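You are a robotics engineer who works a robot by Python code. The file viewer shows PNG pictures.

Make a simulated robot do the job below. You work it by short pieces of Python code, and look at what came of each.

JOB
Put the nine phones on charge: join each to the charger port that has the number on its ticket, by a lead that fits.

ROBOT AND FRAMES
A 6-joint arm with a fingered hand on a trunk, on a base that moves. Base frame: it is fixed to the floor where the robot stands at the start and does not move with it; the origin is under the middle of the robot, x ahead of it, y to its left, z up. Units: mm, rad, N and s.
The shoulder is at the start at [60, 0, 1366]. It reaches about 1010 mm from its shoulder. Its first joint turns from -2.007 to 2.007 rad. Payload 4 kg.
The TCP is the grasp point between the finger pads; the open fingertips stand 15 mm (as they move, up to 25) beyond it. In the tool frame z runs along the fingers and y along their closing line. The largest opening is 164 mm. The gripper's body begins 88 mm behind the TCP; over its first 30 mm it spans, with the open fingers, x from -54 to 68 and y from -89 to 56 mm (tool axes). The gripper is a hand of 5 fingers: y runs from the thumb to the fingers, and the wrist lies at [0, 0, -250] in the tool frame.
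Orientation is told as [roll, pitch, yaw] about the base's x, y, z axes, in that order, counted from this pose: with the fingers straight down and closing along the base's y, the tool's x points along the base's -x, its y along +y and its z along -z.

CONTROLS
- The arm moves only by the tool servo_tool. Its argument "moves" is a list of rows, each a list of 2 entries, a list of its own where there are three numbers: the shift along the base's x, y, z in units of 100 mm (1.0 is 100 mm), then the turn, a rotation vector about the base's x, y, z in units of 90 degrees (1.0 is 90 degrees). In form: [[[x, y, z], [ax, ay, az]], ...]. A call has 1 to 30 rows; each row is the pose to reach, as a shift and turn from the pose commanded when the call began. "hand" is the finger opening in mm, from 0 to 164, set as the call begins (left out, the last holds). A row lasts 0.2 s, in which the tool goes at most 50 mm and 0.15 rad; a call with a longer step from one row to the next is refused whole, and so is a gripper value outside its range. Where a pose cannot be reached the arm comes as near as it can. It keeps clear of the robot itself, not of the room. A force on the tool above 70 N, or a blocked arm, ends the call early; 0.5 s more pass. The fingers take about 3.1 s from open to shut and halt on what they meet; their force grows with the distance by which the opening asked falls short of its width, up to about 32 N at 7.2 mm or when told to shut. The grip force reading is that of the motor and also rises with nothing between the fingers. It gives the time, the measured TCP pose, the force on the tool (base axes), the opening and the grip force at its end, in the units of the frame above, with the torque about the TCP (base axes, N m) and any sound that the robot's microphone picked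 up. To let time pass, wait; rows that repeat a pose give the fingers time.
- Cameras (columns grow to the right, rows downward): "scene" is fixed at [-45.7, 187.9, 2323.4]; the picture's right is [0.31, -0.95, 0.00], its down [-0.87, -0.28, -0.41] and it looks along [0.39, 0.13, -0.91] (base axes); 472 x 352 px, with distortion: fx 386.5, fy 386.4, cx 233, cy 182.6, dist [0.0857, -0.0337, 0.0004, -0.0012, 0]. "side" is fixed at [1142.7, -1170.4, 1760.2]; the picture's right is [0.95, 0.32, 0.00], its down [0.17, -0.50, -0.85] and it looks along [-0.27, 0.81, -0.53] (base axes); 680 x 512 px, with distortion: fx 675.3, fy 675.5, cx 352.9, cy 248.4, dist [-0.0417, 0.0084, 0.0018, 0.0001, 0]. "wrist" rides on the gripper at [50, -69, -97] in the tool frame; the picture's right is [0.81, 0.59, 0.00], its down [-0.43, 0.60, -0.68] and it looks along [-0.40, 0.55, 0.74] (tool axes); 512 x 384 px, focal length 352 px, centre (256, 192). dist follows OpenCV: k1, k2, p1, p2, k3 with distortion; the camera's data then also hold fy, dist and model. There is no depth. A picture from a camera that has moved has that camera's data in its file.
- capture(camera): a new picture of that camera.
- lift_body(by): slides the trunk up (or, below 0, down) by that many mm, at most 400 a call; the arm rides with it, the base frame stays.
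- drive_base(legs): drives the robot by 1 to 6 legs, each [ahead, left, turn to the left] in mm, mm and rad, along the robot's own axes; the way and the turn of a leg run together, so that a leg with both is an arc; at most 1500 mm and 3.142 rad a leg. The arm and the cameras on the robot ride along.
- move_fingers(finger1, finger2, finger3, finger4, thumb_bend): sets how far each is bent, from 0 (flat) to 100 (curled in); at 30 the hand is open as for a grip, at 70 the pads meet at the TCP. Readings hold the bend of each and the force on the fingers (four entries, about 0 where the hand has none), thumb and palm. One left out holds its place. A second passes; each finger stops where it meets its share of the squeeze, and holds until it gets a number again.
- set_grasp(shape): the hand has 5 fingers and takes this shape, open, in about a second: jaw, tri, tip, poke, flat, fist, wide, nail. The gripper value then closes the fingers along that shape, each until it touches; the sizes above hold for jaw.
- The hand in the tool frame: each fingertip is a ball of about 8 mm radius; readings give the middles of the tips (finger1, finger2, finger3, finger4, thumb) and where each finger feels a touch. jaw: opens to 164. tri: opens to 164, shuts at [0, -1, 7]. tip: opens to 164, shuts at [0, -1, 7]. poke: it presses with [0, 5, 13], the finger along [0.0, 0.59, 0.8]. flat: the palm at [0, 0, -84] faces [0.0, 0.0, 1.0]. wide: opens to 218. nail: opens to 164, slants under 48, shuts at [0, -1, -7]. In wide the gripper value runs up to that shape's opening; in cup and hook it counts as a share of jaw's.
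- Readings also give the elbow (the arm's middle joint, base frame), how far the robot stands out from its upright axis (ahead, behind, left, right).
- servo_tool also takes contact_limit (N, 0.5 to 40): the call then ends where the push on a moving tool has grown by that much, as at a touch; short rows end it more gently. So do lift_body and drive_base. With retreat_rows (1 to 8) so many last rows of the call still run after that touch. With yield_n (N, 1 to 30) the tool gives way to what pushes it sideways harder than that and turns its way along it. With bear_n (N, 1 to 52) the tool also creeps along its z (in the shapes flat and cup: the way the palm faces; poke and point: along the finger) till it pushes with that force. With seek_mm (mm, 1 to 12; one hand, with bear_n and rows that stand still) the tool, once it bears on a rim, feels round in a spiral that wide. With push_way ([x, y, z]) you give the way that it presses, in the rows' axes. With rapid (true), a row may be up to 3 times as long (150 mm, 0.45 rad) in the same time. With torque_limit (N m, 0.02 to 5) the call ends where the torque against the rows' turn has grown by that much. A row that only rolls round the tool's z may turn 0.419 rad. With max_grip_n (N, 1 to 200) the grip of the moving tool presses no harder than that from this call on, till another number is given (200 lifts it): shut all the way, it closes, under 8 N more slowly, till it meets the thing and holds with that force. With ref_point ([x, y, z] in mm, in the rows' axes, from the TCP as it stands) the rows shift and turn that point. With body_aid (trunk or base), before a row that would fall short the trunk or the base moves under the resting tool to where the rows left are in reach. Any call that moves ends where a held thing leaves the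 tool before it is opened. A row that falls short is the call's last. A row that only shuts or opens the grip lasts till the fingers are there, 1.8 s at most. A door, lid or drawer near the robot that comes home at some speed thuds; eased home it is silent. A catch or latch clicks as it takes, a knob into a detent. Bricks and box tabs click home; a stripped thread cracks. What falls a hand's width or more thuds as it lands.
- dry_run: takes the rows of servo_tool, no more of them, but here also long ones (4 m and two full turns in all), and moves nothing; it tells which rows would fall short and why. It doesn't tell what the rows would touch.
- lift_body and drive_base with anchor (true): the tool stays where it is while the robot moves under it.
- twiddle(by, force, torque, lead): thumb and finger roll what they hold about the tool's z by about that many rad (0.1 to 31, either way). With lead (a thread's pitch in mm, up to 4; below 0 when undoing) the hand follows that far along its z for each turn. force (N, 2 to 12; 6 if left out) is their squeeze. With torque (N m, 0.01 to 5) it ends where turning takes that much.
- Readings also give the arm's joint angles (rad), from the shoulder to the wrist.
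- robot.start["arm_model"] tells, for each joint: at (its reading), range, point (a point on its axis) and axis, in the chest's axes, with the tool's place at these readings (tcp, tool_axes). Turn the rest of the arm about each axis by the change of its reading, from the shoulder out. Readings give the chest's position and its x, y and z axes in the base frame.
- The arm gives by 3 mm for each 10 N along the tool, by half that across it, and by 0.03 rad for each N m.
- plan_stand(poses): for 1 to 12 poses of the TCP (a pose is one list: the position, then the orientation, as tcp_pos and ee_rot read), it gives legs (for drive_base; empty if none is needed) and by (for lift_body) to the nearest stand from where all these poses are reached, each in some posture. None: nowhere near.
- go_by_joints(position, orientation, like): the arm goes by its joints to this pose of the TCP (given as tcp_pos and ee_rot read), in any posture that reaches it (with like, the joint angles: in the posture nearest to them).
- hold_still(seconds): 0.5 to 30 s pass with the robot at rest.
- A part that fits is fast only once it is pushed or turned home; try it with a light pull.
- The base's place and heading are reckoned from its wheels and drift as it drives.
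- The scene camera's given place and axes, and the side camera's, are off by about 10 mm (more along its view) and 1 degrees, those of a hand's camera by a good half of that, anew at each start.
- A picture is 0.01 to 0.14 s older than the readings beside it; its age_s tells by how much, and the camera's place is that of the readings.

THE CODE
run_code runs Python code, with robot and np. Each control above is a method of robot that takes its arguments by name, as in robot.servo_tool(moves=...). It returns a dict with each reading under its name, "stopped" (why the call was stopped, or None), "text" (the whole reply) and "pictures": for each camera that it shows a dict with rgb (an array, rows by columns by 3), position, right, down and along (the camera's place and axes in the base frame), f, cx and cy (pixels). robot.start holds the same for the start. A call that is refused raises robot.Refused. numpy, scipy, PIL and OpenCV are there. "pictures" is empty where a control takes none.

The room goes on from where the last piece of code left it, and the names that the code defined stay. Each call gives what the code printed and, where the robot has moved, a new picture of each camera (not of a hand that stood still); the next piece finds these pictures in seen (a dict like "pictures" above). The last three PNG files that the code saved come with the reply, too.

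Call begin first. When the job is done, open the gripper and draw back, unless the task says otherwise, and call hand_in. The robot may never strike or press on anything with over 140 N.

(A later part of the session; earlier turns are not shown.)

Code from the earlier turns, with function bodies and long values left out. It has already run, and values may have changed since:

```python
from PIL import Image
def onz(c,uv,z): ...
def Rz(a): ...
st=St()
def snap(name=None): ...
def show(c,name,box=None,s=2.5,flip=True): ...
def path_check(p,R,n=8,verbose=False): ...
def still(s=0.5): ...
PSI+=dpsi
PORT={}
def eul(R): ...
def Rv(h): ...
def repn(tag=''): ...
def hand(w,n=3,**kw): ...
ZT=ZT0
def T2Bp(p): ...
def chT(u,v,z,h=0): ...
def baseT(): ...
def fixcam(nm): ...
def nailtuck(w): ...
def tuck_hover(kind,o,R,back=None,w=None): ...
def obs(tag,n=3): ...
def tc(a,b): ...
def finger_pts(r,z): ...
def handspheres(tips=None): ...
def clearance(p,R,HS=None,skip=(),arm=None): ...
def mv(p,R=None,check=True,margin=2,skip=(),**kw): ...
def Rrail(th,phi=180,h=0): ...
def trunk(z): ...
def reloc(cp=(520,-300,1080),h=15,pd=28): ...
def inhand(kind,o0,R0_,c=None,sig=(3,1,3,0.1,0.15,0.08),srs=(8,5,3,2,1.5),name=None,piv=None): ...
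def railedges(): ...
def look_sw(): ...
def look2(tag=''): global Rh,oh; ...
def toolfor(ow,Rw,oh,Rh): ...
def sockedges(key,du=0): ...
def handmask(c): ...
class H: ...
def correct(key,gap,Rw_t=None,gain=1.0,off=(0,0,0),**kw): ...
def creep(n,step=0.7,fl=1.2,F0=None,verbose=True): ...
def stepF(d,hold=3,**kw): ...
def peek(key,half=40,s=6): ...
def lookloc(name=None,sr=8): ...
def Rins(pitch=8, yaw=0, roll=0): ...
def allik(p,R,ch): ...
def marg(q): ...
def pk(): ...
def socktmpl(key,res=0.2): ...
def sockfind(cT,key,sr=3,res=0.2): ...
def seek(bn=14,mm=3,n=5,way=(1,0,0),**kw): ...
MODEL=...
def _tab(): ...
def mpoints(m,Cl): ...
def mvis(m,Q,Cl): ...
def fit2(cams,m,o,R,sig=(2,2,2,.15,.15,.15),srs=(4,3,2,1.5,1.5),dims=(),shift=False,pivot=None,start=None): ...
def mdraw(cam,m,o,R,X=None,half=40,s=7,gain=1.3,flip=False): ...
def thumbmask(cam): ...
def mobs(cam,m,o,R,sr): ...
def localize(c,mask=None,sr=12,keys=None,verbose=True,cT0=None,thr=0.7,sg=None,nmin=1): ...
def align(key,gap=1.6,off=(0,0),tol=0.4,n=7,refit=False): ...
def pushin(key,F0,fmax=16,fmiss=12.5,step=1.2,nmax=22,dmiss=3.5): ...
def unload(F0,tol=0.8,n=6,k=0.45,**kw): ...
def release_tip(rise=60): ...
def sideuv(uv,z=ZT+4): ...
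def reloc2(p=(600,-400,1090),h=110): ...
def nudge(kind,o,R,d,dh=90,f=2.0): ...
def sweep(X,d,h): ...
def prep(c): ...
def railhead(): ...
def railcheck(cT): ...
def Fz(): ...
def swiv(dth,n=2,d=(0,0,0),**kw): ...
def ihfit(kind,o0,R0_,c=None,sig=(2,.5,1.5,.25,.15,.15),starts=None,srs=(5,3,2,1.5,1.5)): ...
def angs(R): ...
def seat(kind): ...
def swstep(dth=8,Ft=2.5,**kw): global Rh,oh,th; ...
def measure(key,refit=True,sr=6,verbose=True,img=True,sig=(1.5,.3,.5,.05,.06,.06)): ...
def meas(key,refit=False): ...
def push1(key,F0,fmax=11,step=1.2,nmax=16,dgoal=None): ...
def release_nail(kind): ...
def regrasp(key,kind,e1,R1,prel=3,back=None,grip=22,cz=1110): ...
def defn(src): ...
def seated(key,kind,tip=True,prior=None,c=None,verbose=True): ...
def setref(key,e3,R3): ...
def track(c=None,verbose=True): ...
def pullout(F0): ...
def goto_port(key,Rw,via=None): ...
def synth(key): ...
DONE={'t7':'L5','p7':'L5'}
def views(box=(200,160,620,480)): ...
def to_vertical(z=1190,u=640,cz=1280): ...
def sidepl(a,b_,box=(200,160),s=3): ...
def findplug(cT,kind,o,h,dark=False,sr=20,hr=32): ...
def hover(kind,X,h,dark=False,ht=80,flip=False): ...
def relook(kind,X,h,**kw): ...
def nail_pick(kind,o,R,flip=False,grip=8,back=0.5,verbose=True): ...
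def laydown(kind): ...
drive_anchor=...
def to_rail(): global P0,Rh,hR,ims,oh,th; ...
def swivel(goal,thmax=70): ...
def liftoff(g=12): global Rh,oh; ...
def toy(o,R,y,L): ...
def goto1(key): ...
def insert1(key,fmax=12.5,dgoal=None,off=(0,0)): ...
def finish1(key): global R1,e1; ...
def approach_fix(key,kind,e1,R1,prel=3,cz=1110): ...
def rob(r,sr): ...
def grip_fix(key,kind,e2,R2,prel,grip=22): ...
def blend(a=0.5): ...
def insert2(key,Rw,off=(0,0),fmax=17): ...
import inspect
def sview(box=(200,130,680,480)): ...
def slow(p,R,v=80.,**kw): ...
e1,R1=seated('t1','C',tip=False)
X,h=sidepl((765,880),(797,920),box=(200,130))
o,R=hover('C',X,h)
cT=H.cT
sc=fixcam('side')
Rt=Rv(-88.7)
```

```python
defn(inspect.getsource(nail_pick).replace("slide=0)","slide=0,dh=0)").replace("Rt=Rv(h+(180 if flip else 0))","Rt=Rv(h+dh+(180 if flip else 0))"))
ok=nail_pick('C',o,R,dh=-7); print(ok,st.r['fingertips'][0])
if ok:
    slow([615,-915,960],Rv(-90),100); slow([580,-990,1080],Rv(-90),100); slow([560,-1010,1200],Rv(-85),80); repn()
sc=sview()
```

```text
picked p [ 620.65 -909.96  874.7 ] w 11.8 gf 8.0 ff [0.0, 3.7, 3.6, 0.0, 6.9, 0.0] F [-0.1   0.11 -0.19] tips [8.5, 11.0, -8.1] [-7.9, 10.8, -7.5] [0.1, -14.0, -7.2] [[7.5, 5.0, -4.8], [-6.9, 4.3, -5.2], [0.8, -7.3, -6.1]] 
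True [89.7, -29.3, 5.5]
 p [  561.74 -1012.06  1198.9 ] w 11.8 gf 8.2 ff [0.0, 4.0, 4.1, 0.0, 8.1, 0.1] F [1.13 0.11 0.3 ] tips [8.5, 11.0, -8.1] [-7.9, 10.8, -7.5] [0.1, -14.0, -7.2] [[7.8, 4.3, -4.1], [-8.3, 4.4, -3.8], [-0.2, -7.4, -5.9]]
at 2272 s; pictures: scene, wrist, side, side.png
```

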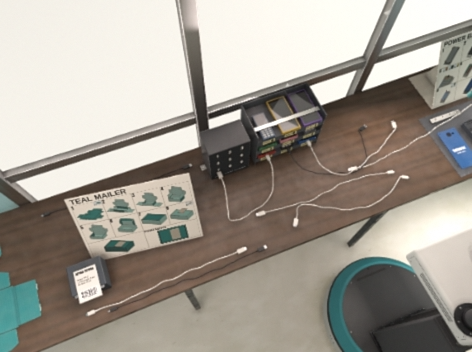

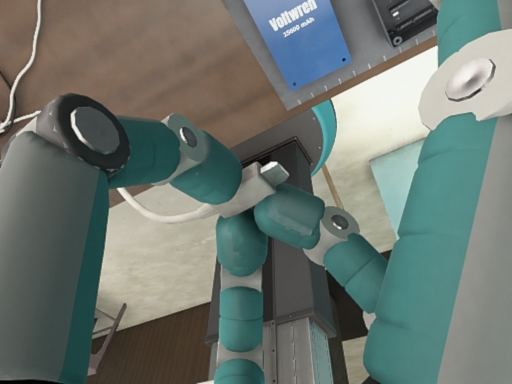

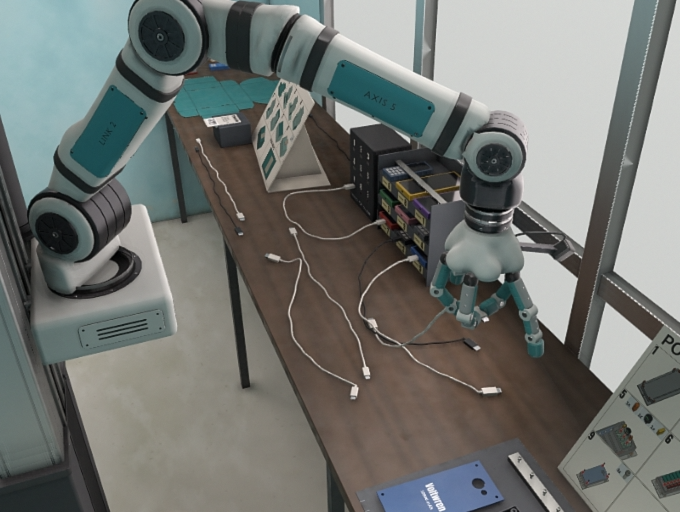

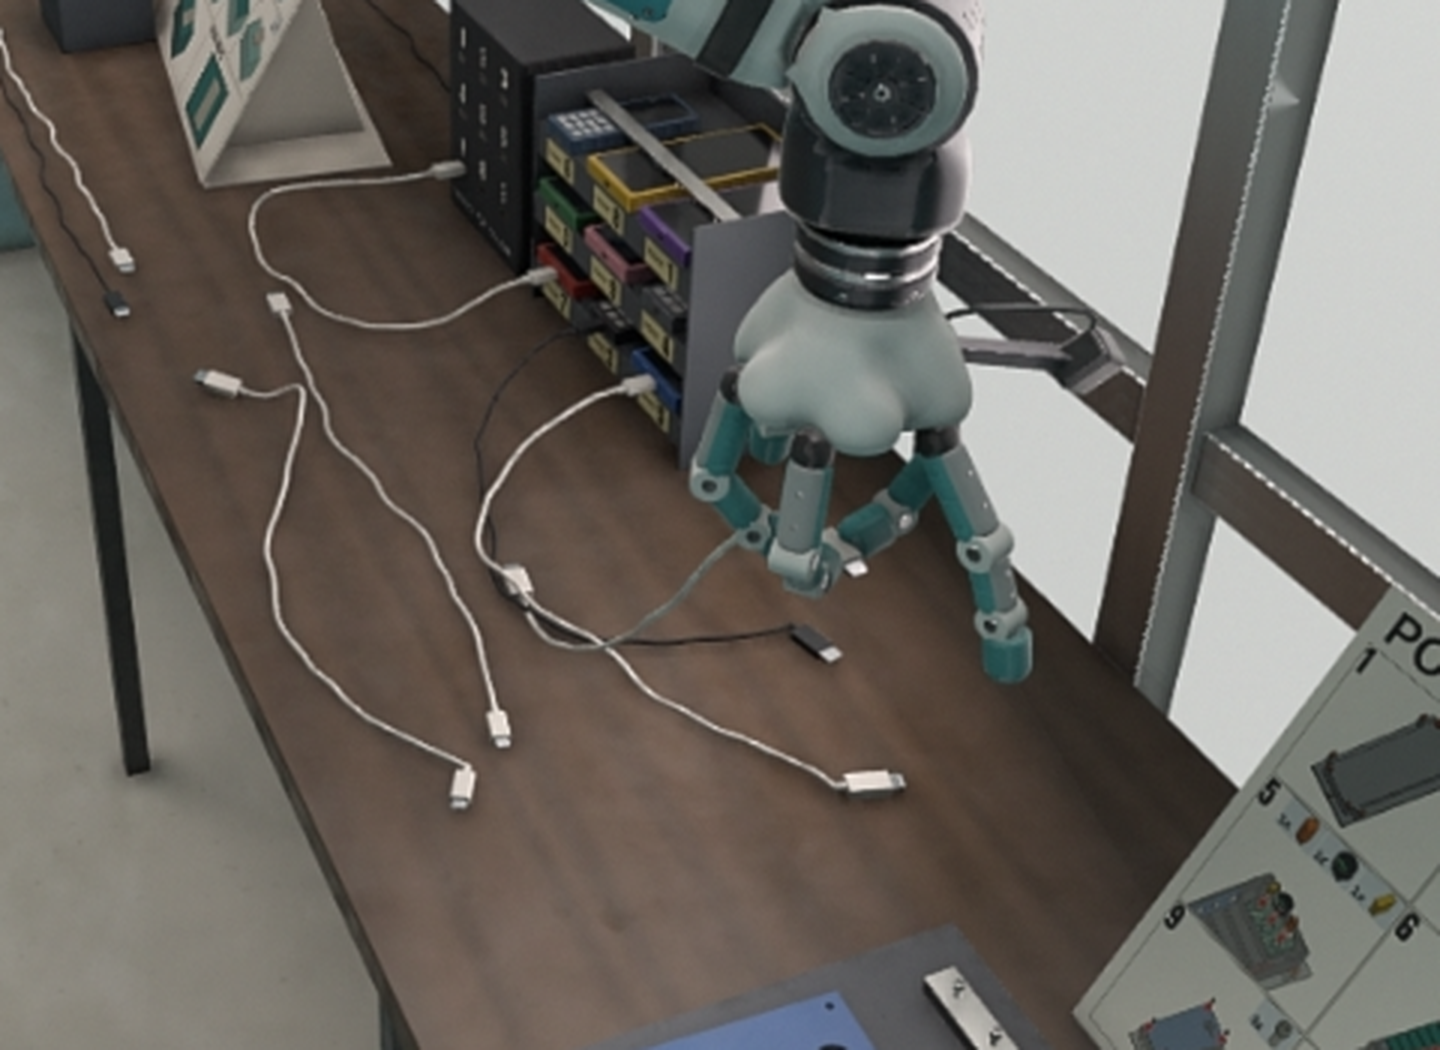

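```python
slow([530,-1075,1235],Rv(-85),60,contact_limit=3); repn(); sc=sview()
```

```text
p [  528.23 -1073.56  1235.  ] w 11.8 gf 7.6 ff [0.0, 4.8, 4.0, 0.0, 8.9, 0.0] F [ 0.34 -0.54  0.  ] tips [7.8, 10.4, -7.6] [-7.9, 10.8, -7.5] [0.1, -14.0, -7.2] [[9.8, 4.4, -3.5], [-7.2, 3.2, -3.0], [1.2, -8.6, -5.2]]
at 2276 s; pictures: scene, wrist, side, side.png
```

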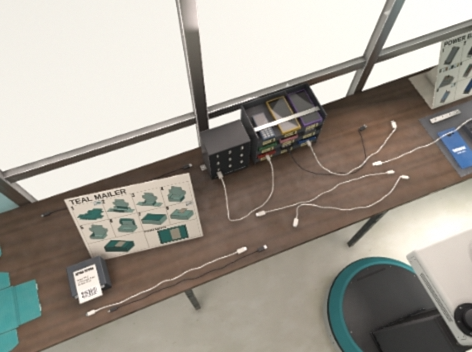

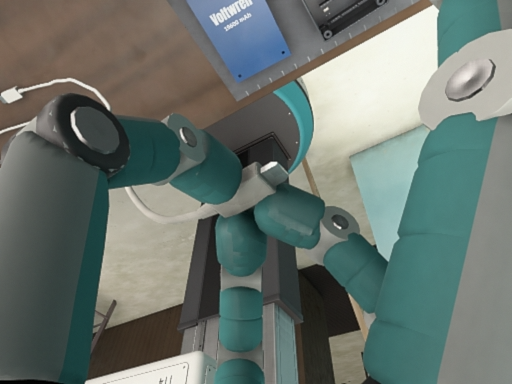

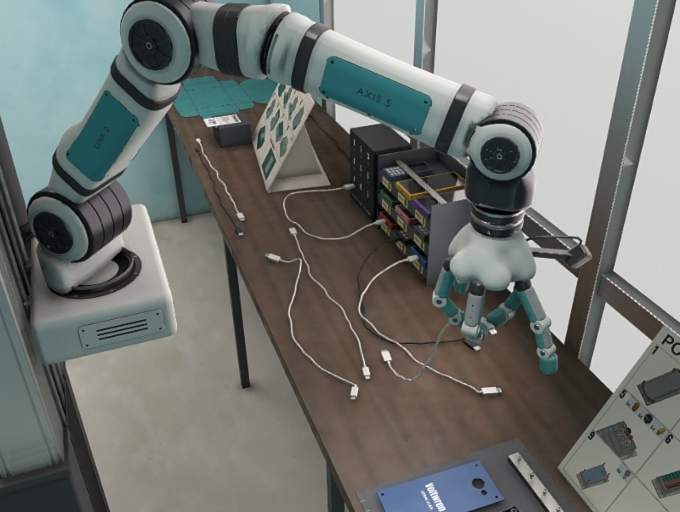

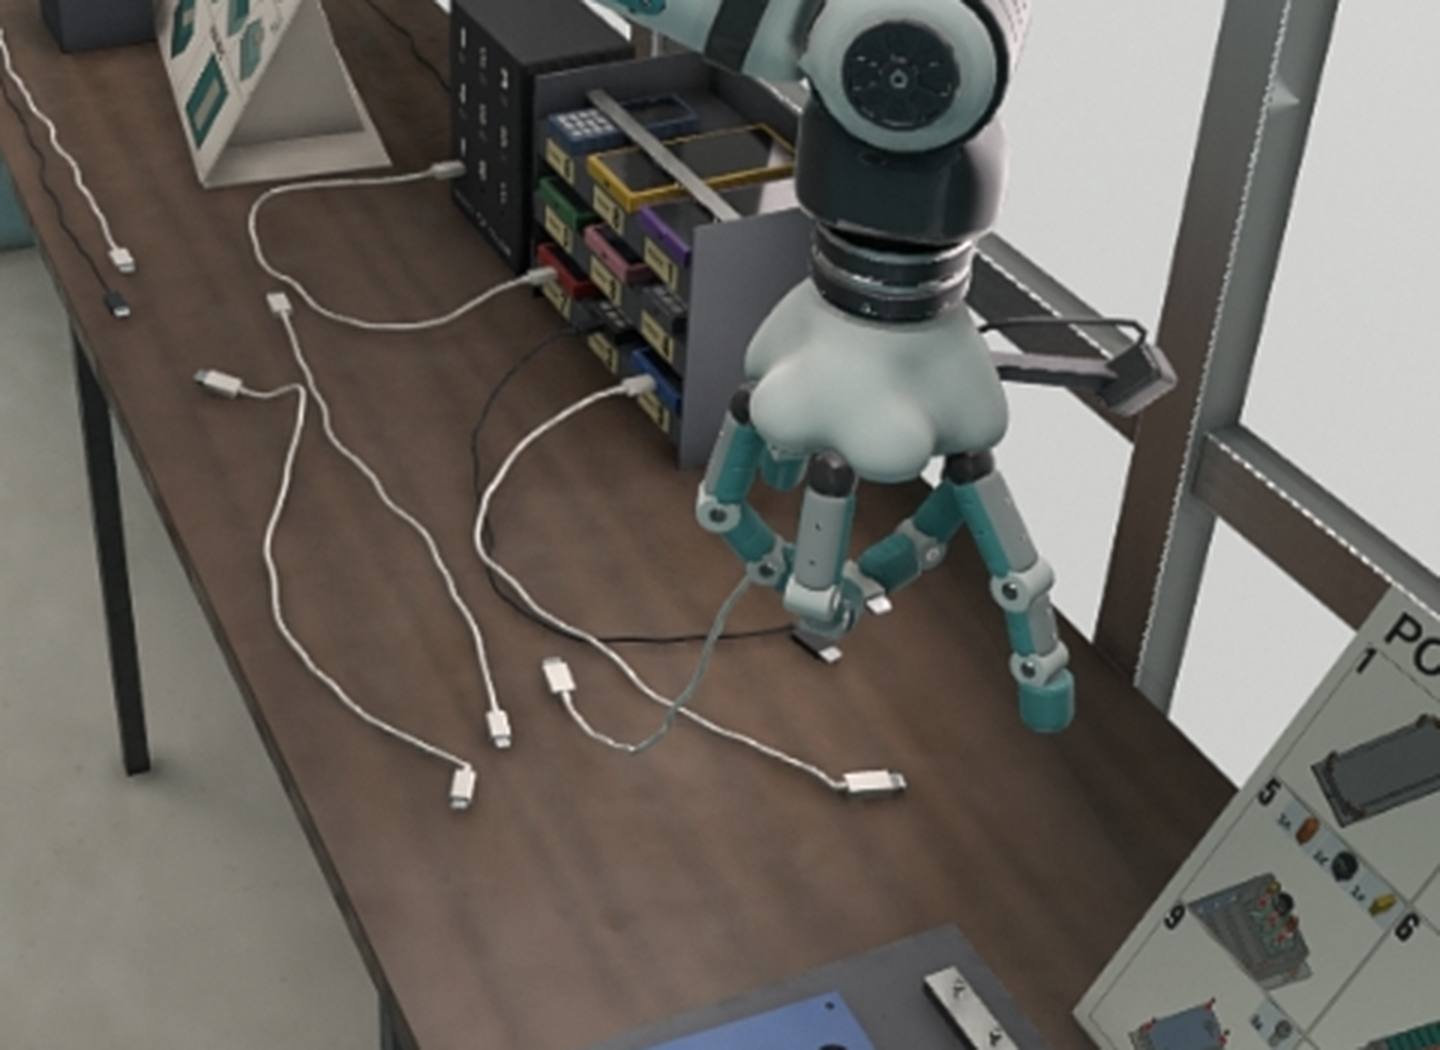

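```python
def stage_rail(goal=50):
    if abs(baseT()[1]+489)>25: drive_anchor(15,-489)
    cc=reloc2((600,-420,1090),110)
    if cc is None: raise RuntimeError('no fix')
    to_rail(); swivel(goal); liftoff()
    if st.r['finger forces'][4]<2: raise RuntimeError('lost')
def stage_fix(fix,fmax=11.5):
    goto1(fix); correct(fix,5,gain=0.7,contact_limit=3); still(0.5); measure(fix,sr=4,img=False); correct(fix,3,gain=0.6); e=align(fix,refit=True); still(0.5); H.F0=Fz(); print('  F0',H.F0.round(1),eul(H.Rw).round(1))
    e,F=push1(fix,H.F0,fmax=7.5); ims0=H.ims
    if e[0]<1.2:
        Image.fromarray(np.hstack(H.ims[:1]+H.ims[-3:])).save('ih.png'); print('MISS?'); return False
    if e[0]<MODEL[H.kind]['l']-1.5: e,F=push1(fix,H.F0,fmax=fmax,nmax=6); H.ims=ims0+H.ims
    Image.fromarray(np.hstack(H.ims[:1]+H.ims[-3:])).save('ih.png'); repn(); return True
slow([560,-850,1290],Rv(-60),150); slow([600,-620,1200],Rv(0),150)
stage_rail(50)
```

```text
base [  18.   -484.16   -0.4 ] 
  loc ['t1', 'td1', 't9', 'td9', 'td2', 'tt1', 'tt9', 's1', 's9'] rms 0.12 d [-2.41 -0.19 -1.16] [ 0.03 -0.02 -0.12]
over rail [13.4 -1.1 -3.7] th -1 yaw 1 roll 2 26.4
seated p [ 779.11 -491.06 1063.52] w 12.2 gf 3.5 ff [0.0, 2.5, 2.2, 0.0, 5.9, 0.0] F [-0.22  1.24  5.16] tips [8.0, 11.1, -7.9] [-9.2, 11.8, -7.8] [-0.2, -14.0, -8.2] [[8.0, 4.0, -8.5], [-9.1, 4.5, -7.9], [-0.3, -8.2, -7.8]] 
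   [13.7 -1.1 -5.7] th -0 yaw 1 roll -1 26.5
8 | th 7 yaw 1 roll -1 cen [ 1.4 -0.6 -5.7] sc 28.3 w 12.2 ff [0.0, 2.4, 2.4, 0.0, 5.4] F [0.5 1.1 3. ] b 20.0
16 | th 9 yaw 3 roll -2 cen [ 1.3 -0.5 -6.2] sc 31.3 w 12.1 ff [0.0, 2.9, 2.3, 0.1, 5.3] F [0.2 0.5 2.9] b 20.0
24 | th 12 yaw 4 roll -7 cen [ 1.7 -0.5 -7. ] sc 32.5 w 11.8 ff [0.0, 3.2, 2.6, 0.0, 4.8] F [-0.  -0.2  2.2] b 20.0
32 | th 15 yaw 5 roll -10 cen [ 2.2 -0.4 -7.4] sc 30.3 w 11.8 ff [0.1, 3.1, 2.4, 0.0, 4.8] F [-0.2 -0.2  2.4] b 20.0
40 | th 22 yaw 2 roll -3 cen [ 2.2 -0.2 -7.4] sc 32.5 w 11.8 ff [0.0, 2.9, 2.6, 0.1, 4.7] F [-0.2 -0.3  2.4] b 20.0
48 | th 29 yaw -0 roll -5 cen [ 1.9 -0.  -7.6] sc 31.4 w 12.3 ff [0.1, 2.6, 1.8, 0.1, 4.0] F [ 0.4 -0.3  1.1] b 20.0
56 | th 44 yaw -1 roll -15 cen [ 3.2  0.1 -8. ] sc 35.6 w 11.4 ff [0.0, 2.6, 0.4, 0.1, 2.8] F [0.3 0.4 1.1] b 17.0
64 | th 49 yaw 0 roll -16 cen [ 4.1 -0.1 -8.9] sc 43.4 w 11.8 ff [0.0, 2.9, 0.1, 0.0, 2.2] F [0.2 0.3 1.2] b 16.0
70 | th 49 yaw 4 roll -14 cen [ 4.6 -0.1 -9. ] sc 41.9 w 12.2 ff [0.0, 2.7, 0.0, 0.1, 1.9] F [0.4 0.4 1.3] b 18.0
off p [ 738.44 -493.58 1080.32] w 9.1 gf 7.8 ff [0.0, 6.6, 1.7, 0.0, 6.8, 0.0] F [-0.37 -0.18 -0.02] tips [7.6, 11.4, -6.9] [-5.9, 7.9, -8.6] [0.0, -13.2, -8.8] [[5.3, 5.1, -7.3], [-0.9, 6.1, -12.2], [1.9, -7.3, -8.5]] 
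   [11.6 -1.   0.9] th 55 yaw 6 roll -17 37.1
at 2321 s; pictures: scene, wrist, side, ih.png
```

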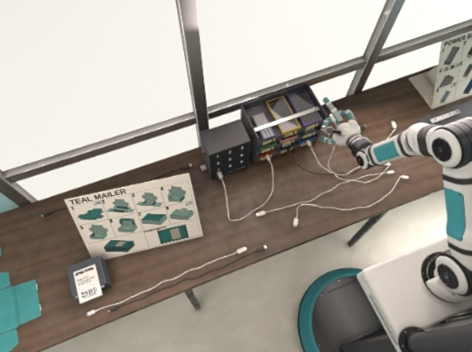

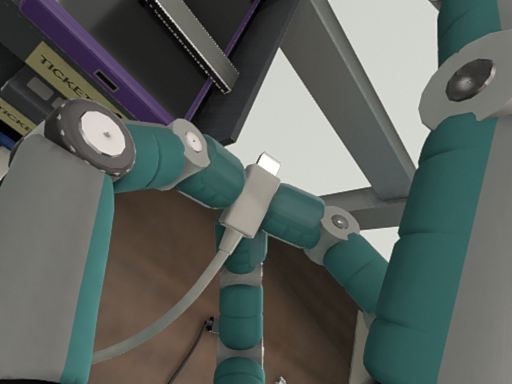

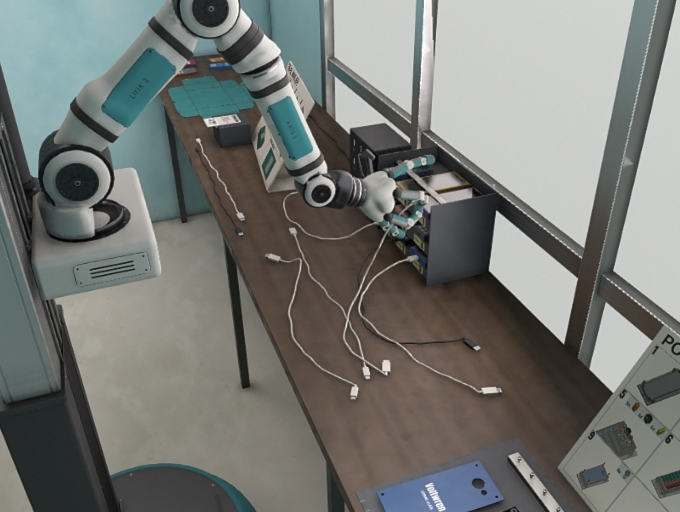

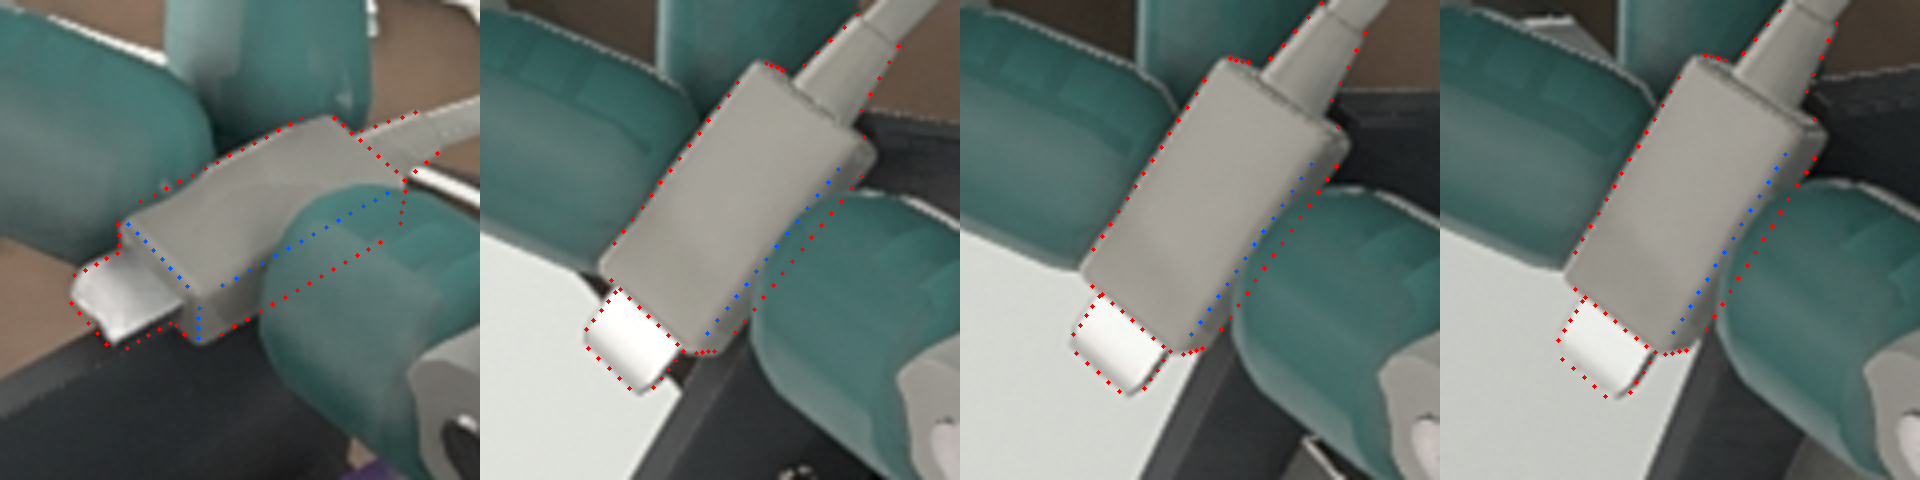

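```python
ok=stage_fix('t1')
if ok: finish1('t1'); Image.fromarray(H.sim).save('s.png')
```

```text
clear (3.8, 'rack', 'finger2.2')
  loc ['td1', 't9', 'td9', 'tt1', 'tt9', 's1', 's9'] rms 0.29 d [ 0.87  0.56 -0.08] [-0.04 -0.06  0.05]
  ih [11.78 -1.33  0.45] th 52 yaw 7 roll -16 66 30.7
  tip-socket [-19.    -0.08   6.03] eul [ 0.87 -3.13  0.97]
  loc ['td8', 't9', 'td9', 's1', 's9'] rms 0.3 d [ 1.03  1.65 -0.28] [-0.12  0.03  0.04]
  ih [11.75 -1.22  0.44] th 51 yaw 7 roll -16 66 31.7
  tip-socket [-4.02  0.58 -1.14] eul [-0.4  -1.36 -0.48]
   align [[-3.6, -0.2, 0.6], [-1.3, 0.9, 1.1], [-1.9, -0.5, -0.1], [-1.6, 0.9, -0.9], [-2.5, -0.1, 0.4]]
  F0 [ 0.2 -0.1 -0.1] [-0.9 -0.9  0.2]
   push -1.3,-0.7,1.1|-1,-2,1|-0.3,0.3,-0.1  -0.2,-0.3,0.4|-0,-1,1|-0.6,0.0,-0.9  0.1,-0.3,0.4|0,-2,1|-1.8,-0.2,-0.6  0.7,-0.8,1.5|1,-1,2|-2.9,0.2,-1.2  1.4,-0.7,0.9|1,-1,2|-4.3,-0.3,-0.5  1.8,-0.8,0.9|1,-1,1|-5.6,0.1,-0.9  1.7,-0.8,0.8|0,-1,1|-6.5,0.1,-0.2  2.5,-0.8,1.7|1,-2,2|-8.2,-0.2,-0.3
   push 2.9,-0.8,1.7|1,-2,2|-9.2,0.4,-0.4  3.0,-0.9,2.4|1,-2,3|-10.3,1.0,-0.7  3.6,-0.9,1.8|1,-2,3|-11.1,-0.3,-0.4  3.8,-0.9,1.3|1,-2,3|-11.7,-0.0,-0.3
 p [ 761.1  -437.75 1021.52] w 10.3 gf 12.3 ff [0.0, 12.7, 3.7, 0.0, 12.1, 0.1] F [-11.56  -0.17  -0.41] tips [7.0, 10.9, -9.4] [-4.5, 7.6, -9.6] [-0.8, -11.0, -8.5] [[5.4, 5.9, -8.6], [-1.7, 6.9, -11.9], [2.0, -6.3, -8.2]] 
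  pull test 2.4
  seated t1 [-5.02 -0.12 -0.14] [-1.3 -1.   2. ] 80 0.26 59.1
at 2362 s; pictures: scene, wrist, side, ih.png, s.png
```

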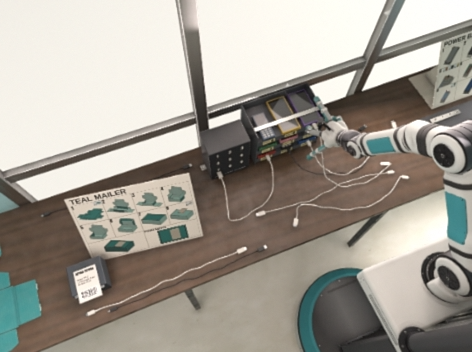

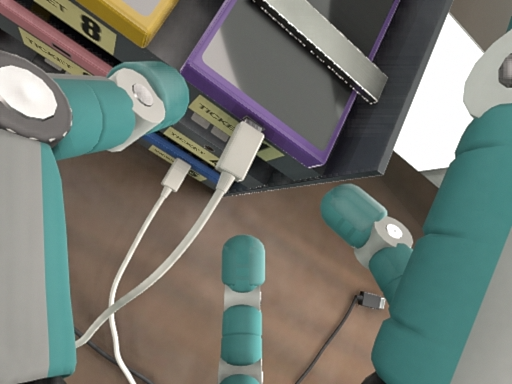

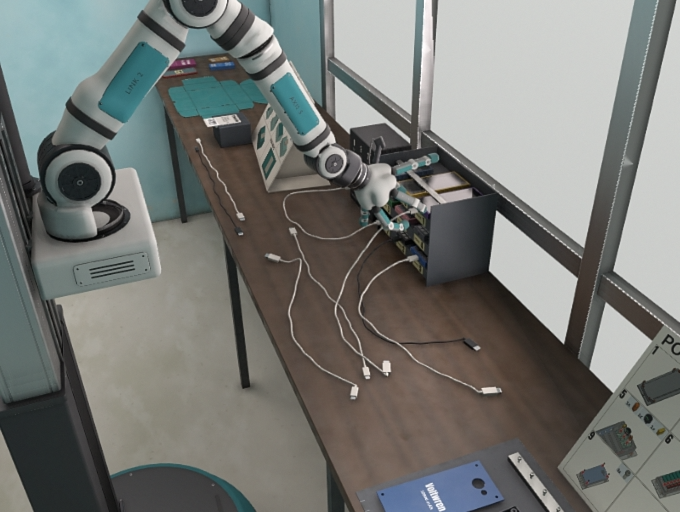

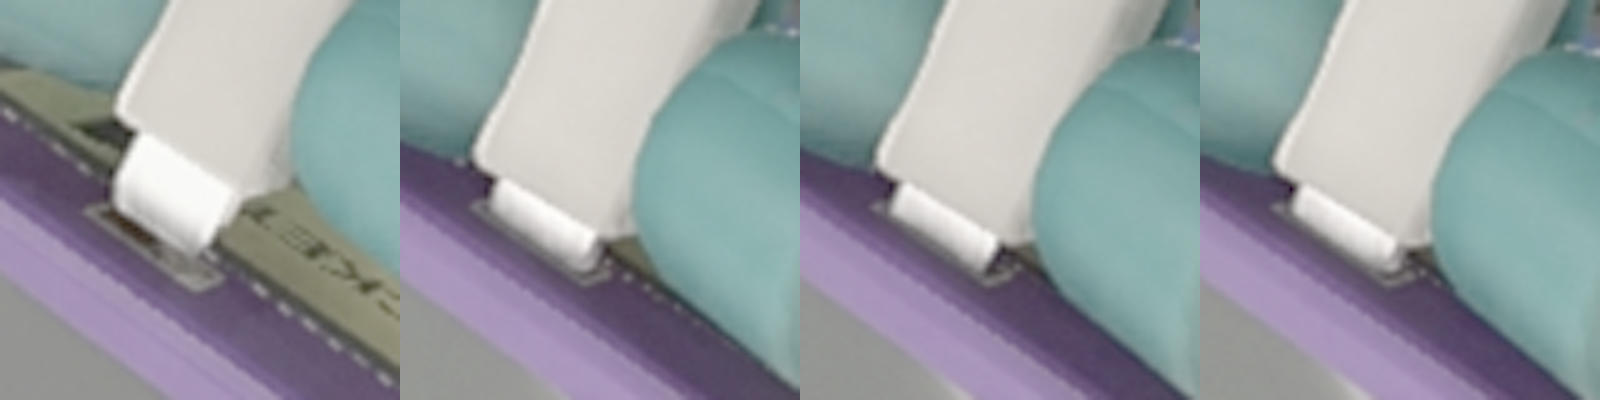

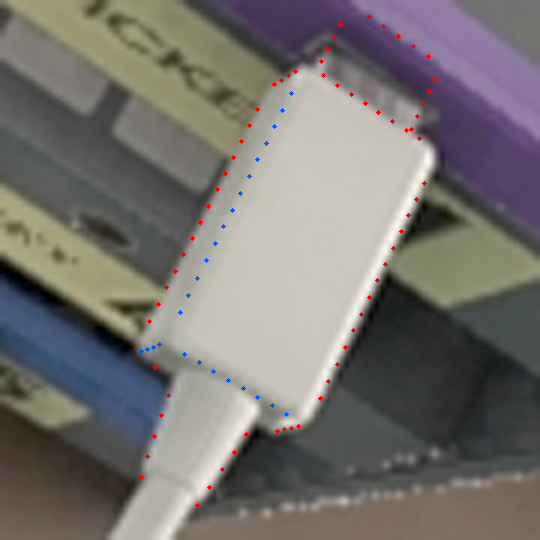

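```python
def stage_regrip(fix,prel):
    approach_fix(fix,H.kind,e1,R1,prel)
    if H.score<(8 if H.dark else 25): Image.fromarray(H.sim).save('ih.png'); raise RuntimeError('poor view of plug')
    grip_fix(fix,H.kind,H.e2,H.R2,prel); pullout(H.F0); track(); Image.fromarray(np.hstack([H.im,H.tim])).save('ih.png')
    if st.r['finger forces'][4]<8: raise RuntimeError('no hold')
def check_port(key,Rw):
    p,R=toolfor(PORT[key],Rw,H.o,H.R); w,mj,q=path_check(T2Bp(p),Rz(PSI)@R); print('  tool',eul(R@Rins(0).T).round(1),round(w,1),q.round(2),clearance(p,R)); return w<1
stage_regrip('t1',3)
Rw=Rz(np.radians(0.5))
if check_port('t9',Rw): goto_port('t9',Rw); Image.fromarray(H.im).save('s.png')
```

```text
base [   9.91 -661.75   -0.06] 
  seated t1 [-2.44 -0.24 -0.02] [ 0.1 -3.3  1.4] 82 0.32 54.6 
  q [-0.48, 0.562, 0.0, 2.018, 0.545, -1.04, 2.866]
  seated t1 [-2.56 -0.31  0.08] [-0.  -3.3  1.4] 82 0.3 56.5 
  seated t1 [-2.78 -0.36 -0.04] [-0.9 -3.7  1.9] 56 0.48 33.1 
  grip err [ 1.   0.3 -0.5] F [-0.3  0.1 -0. ]
  gripped p [ 744.85 -438.67 1030.48] w 3.5 gf 22.2 ff [0.0, 15.3, 14.4, 0.0, 22.5, 0.1] F [-1.24 -0.16 -0.05] tips [5.8, 6.3, 6.6] [-6.0, 7.5, 6.9] [0.7, -9.9, 5.9] [[4.5, 3.7, 7.2], [-3.5, 4.3, 7.1], [-0.3, -5.1, 6.6]] 
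  seated t1 [-2.8  -0.24 -0.07] [-1.8 -3.4  2.5] 42 0.57 19.0 
  inhand [ 0.03 -1.39 20.04] [ 3.  -1.8  0.1]
  pull [2.9, 2.6, 0.3, 0.1, 0.4]
  track d [ 0.26 -0.02 -0.17] [-0.2  0.6 -0.3] 21.6 ref 19.4
  tool [ 0.1  2.4 -1. ] 0.0 [-0.65  0.87  0.    1.74  0.76 -1.13  2.79] (4.6, 'rack', 'finger4.2')
  q [-0.682, 0.833, 0.0, 1.808, 0.794, -1.159, 2.794] F [ 0.   0.2 -0.1]
  loc ['td8', 'tt6', 'tt8'] rms 0.1 d [ 0.25  0.15 -0.11] [-0.03  0.    0.01]
  tip-socket [-16.41   0.21   4.41] eul [-0.09  0.11  0.12]
at 2409 s; pictures: scene, wrist, side, ih.png, s.png
```

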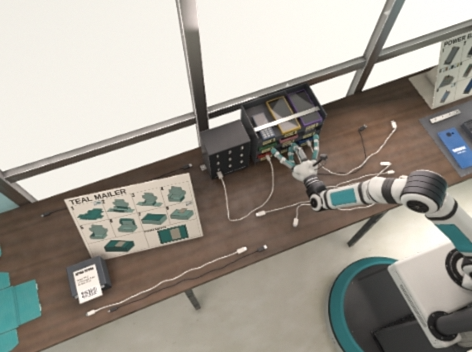

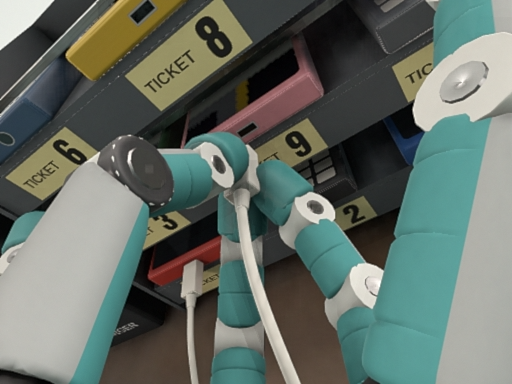

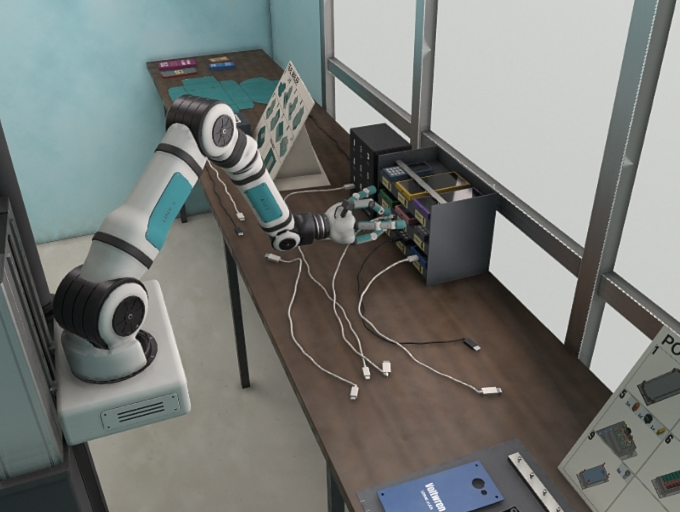

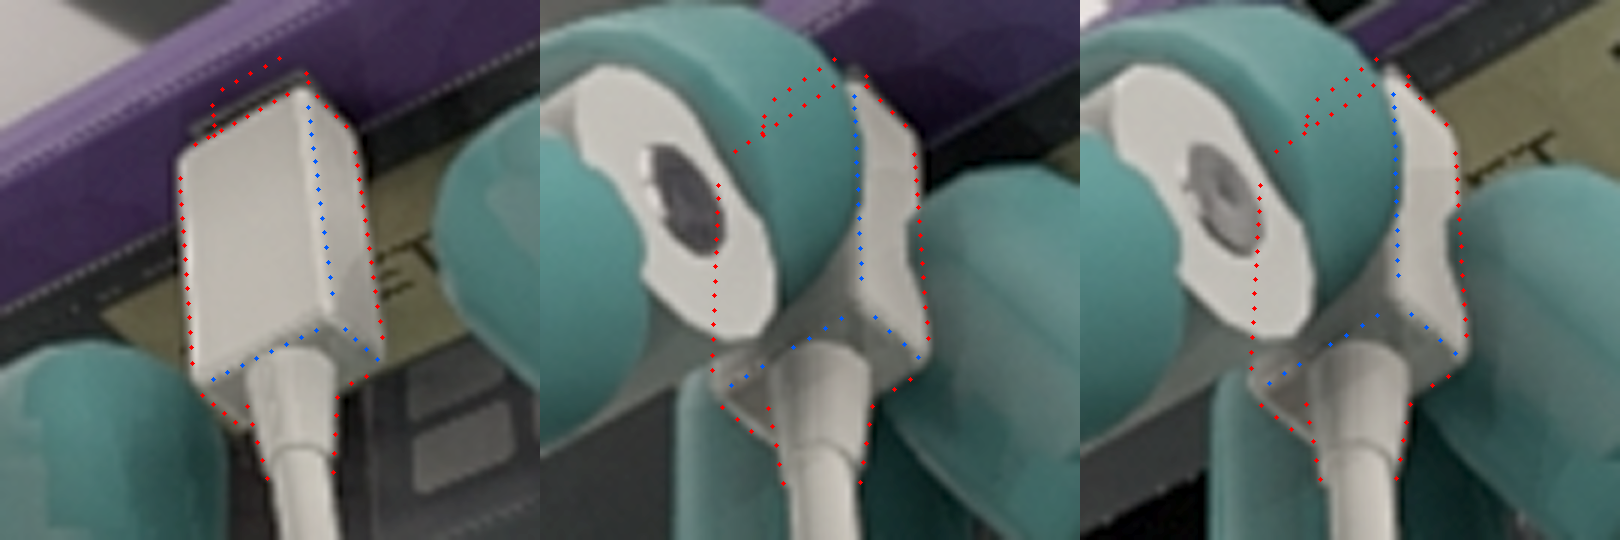

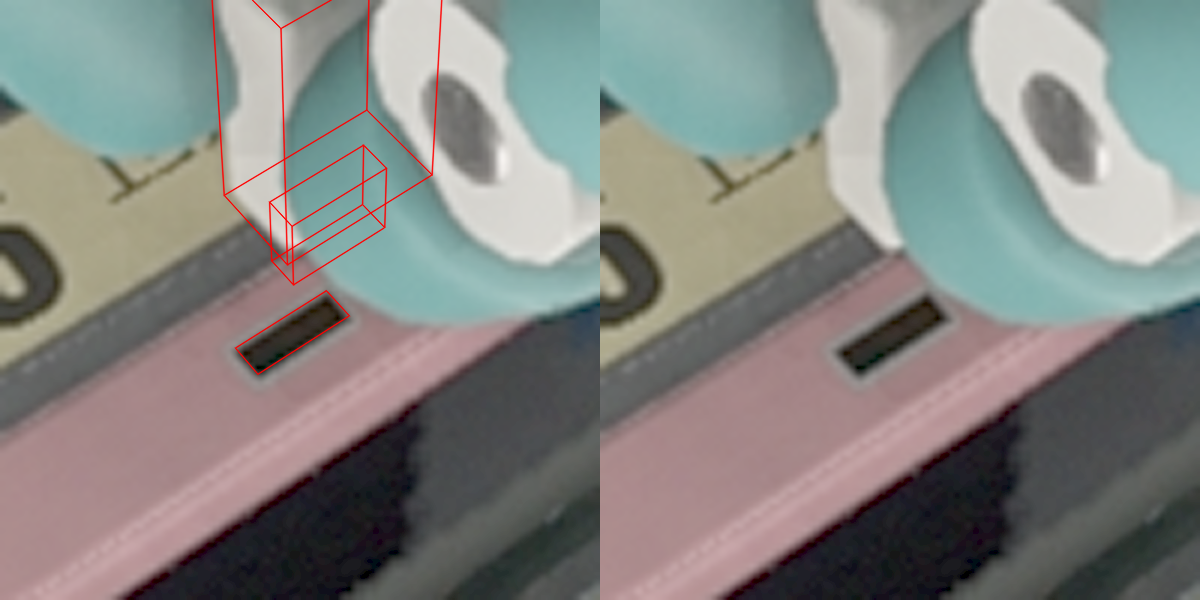

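```python
def stage_insert(key,Rw,name,off=(0,0),fmax=17,rise=70):
    e,F=insert2(key,Rw,off=off,fmax=fmax); track(); l=MODEL[H.kind]['l']
    if e[0]<l+0.6: Image.fromarray(H.tim).save('ih.png'); repn('NOT HOME?'); return False
    print(unload(H.F1,tol=1.2)); hand(22,6); release_tip(rise); still(0.5); e,R_=seated(key,H.kind,tip=False); Image.fromarray(H.sim).save('ih.png'); DONE[key]=name; return True
print(stage_insert('t9',Rw,'L3')); sc=sview()
```

```text
align [[-2.2, 0.3, 0.4]]
  F1 [-0.1  0.1 -0.1] eul [-0.2  0.2  0.6] tool [-0.1  2.6 -0.9]
   push -1.8,-0.5,0.2|0.3,-0.1,0.3  -0.2,-0.6,0.1|-0.1,0.1,1.0  0.7,-0.8,0.5|-1.8,0.1,0.1  1.4,-1.0,0.4|-2.6,0.6,0.3  2.4,-0.6,0.2|-4.9,-0.1,1.0  2.7,-0.5,0.4|-6.4,-0.6,0.0  3.7,-0.6,0.5|-8.1,-0.1,0.0  4.3,-0.6,0.5|-9.8,-0.1,0.0  5.0,-0.8,0.5|-11.4,-0.1,0.2  7.8,-0.4,0.4|-9.2,-0.5,0.3  8.4,0.1,0.3|-10.2,-1.2,0.3  8.5,0.0,0.3|-12.6,-0.7,0.0  8.7,0.1,0.3|-15.6,-1.1,-0.4  8.9,0.1,0.3|-17.2,-1.2,0.4
  track d [-1.51 -0.38  0.13] [-0.4 -0.4 -1.3] 19.4 ref 19.4
[-0.17 -0.3   0.05]
  seated t9 [ 0.66 -0.11 -0.01] [-0.7 -0.2 -0.2] 48 0.45 32.9 
True
at 2438 s; pictures: scene, wrist, side, ih.png, side.png
```

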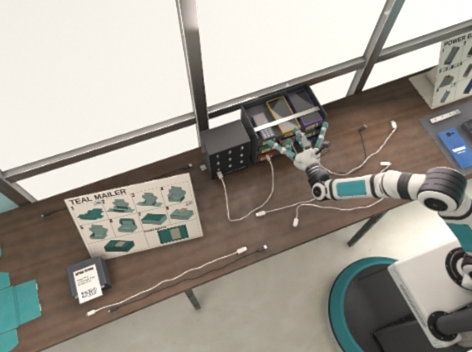

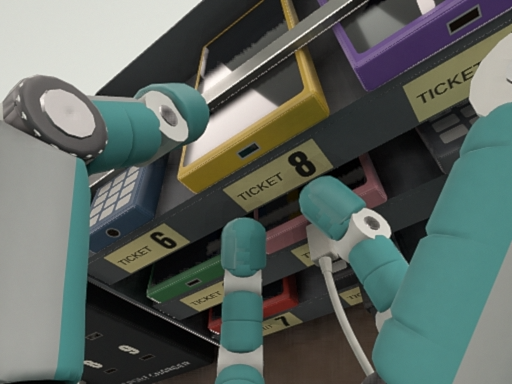

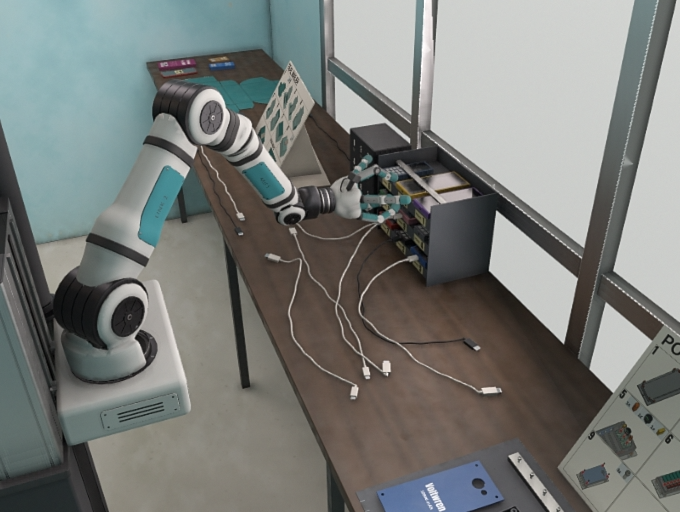

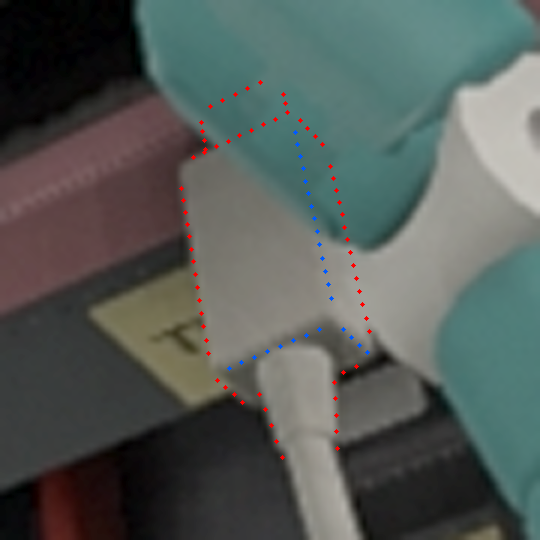

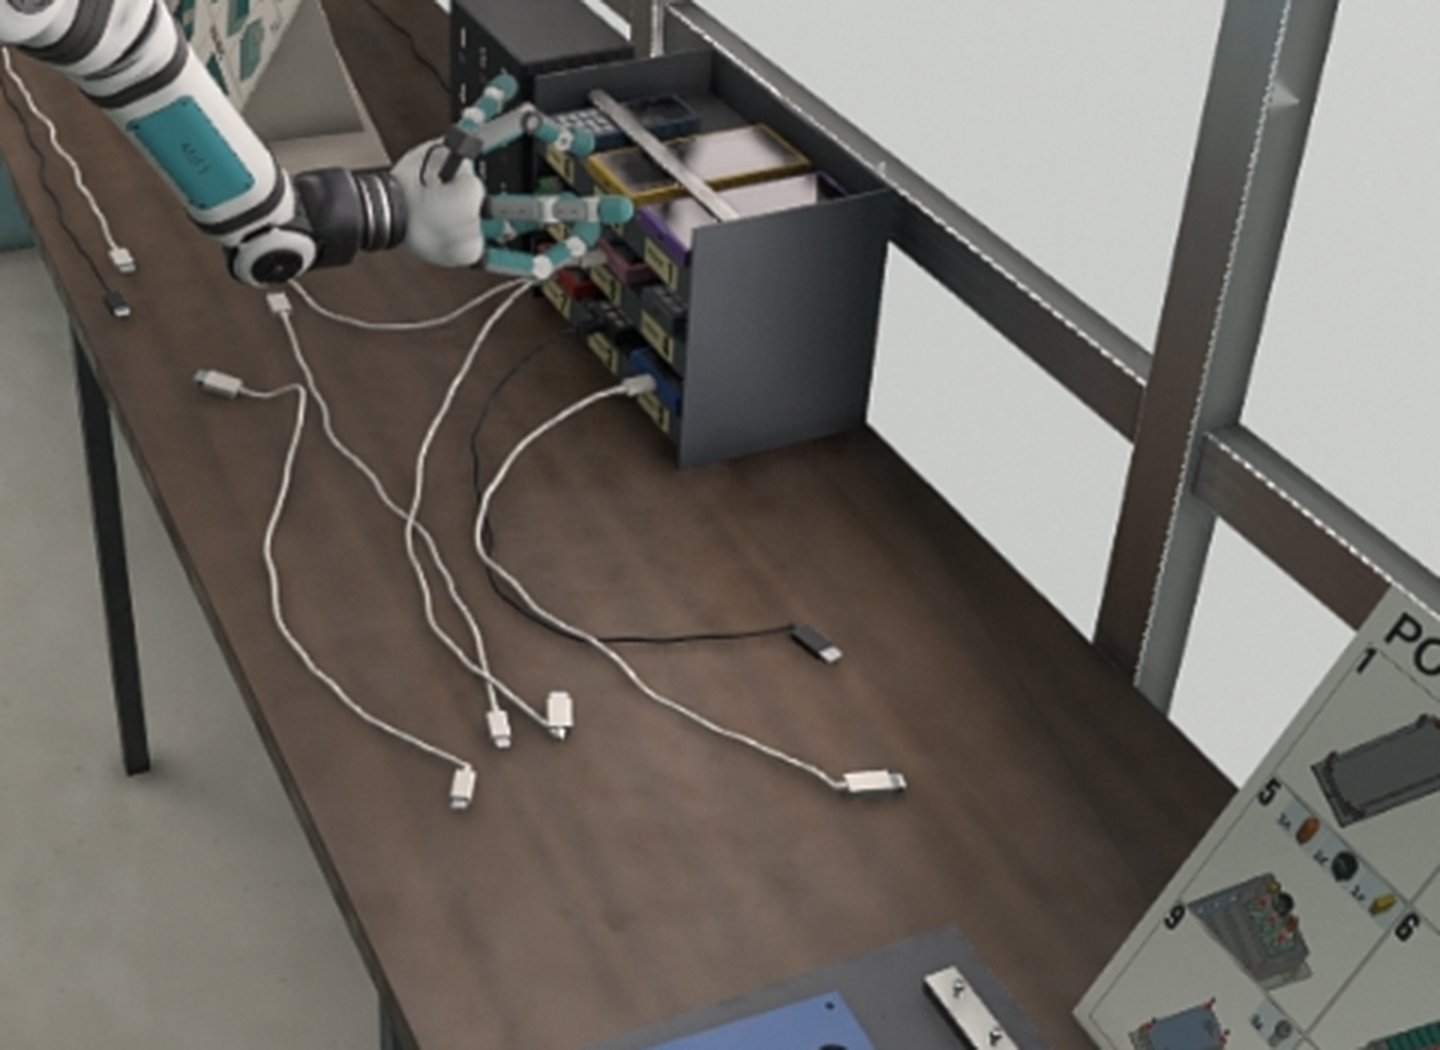

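```python
to_vertical(); H.kind='A'; H.dark=False
X,h=sidepl((560,728),(560,692),box=(200,130)); print(X,h)
mv([560,-680,1080],Rv(60)); o,R=hover('A',X,h); Image.fromarray(H.im).save('ih.png'); show(snap(),'w.png',s=2)
```

```text
vertical [-0.002, 0.464, 0.0, 1.625, -0.002, 1.049, 1.581]
[ 564.63 -715.52  855.3 ] 66.1683113717517
plug [ 572.5 -705.6  855.1] 67.6 88 0.49 49.1
at 2458 s; pictures: scene, wrist, side, ih.png, w.png
```

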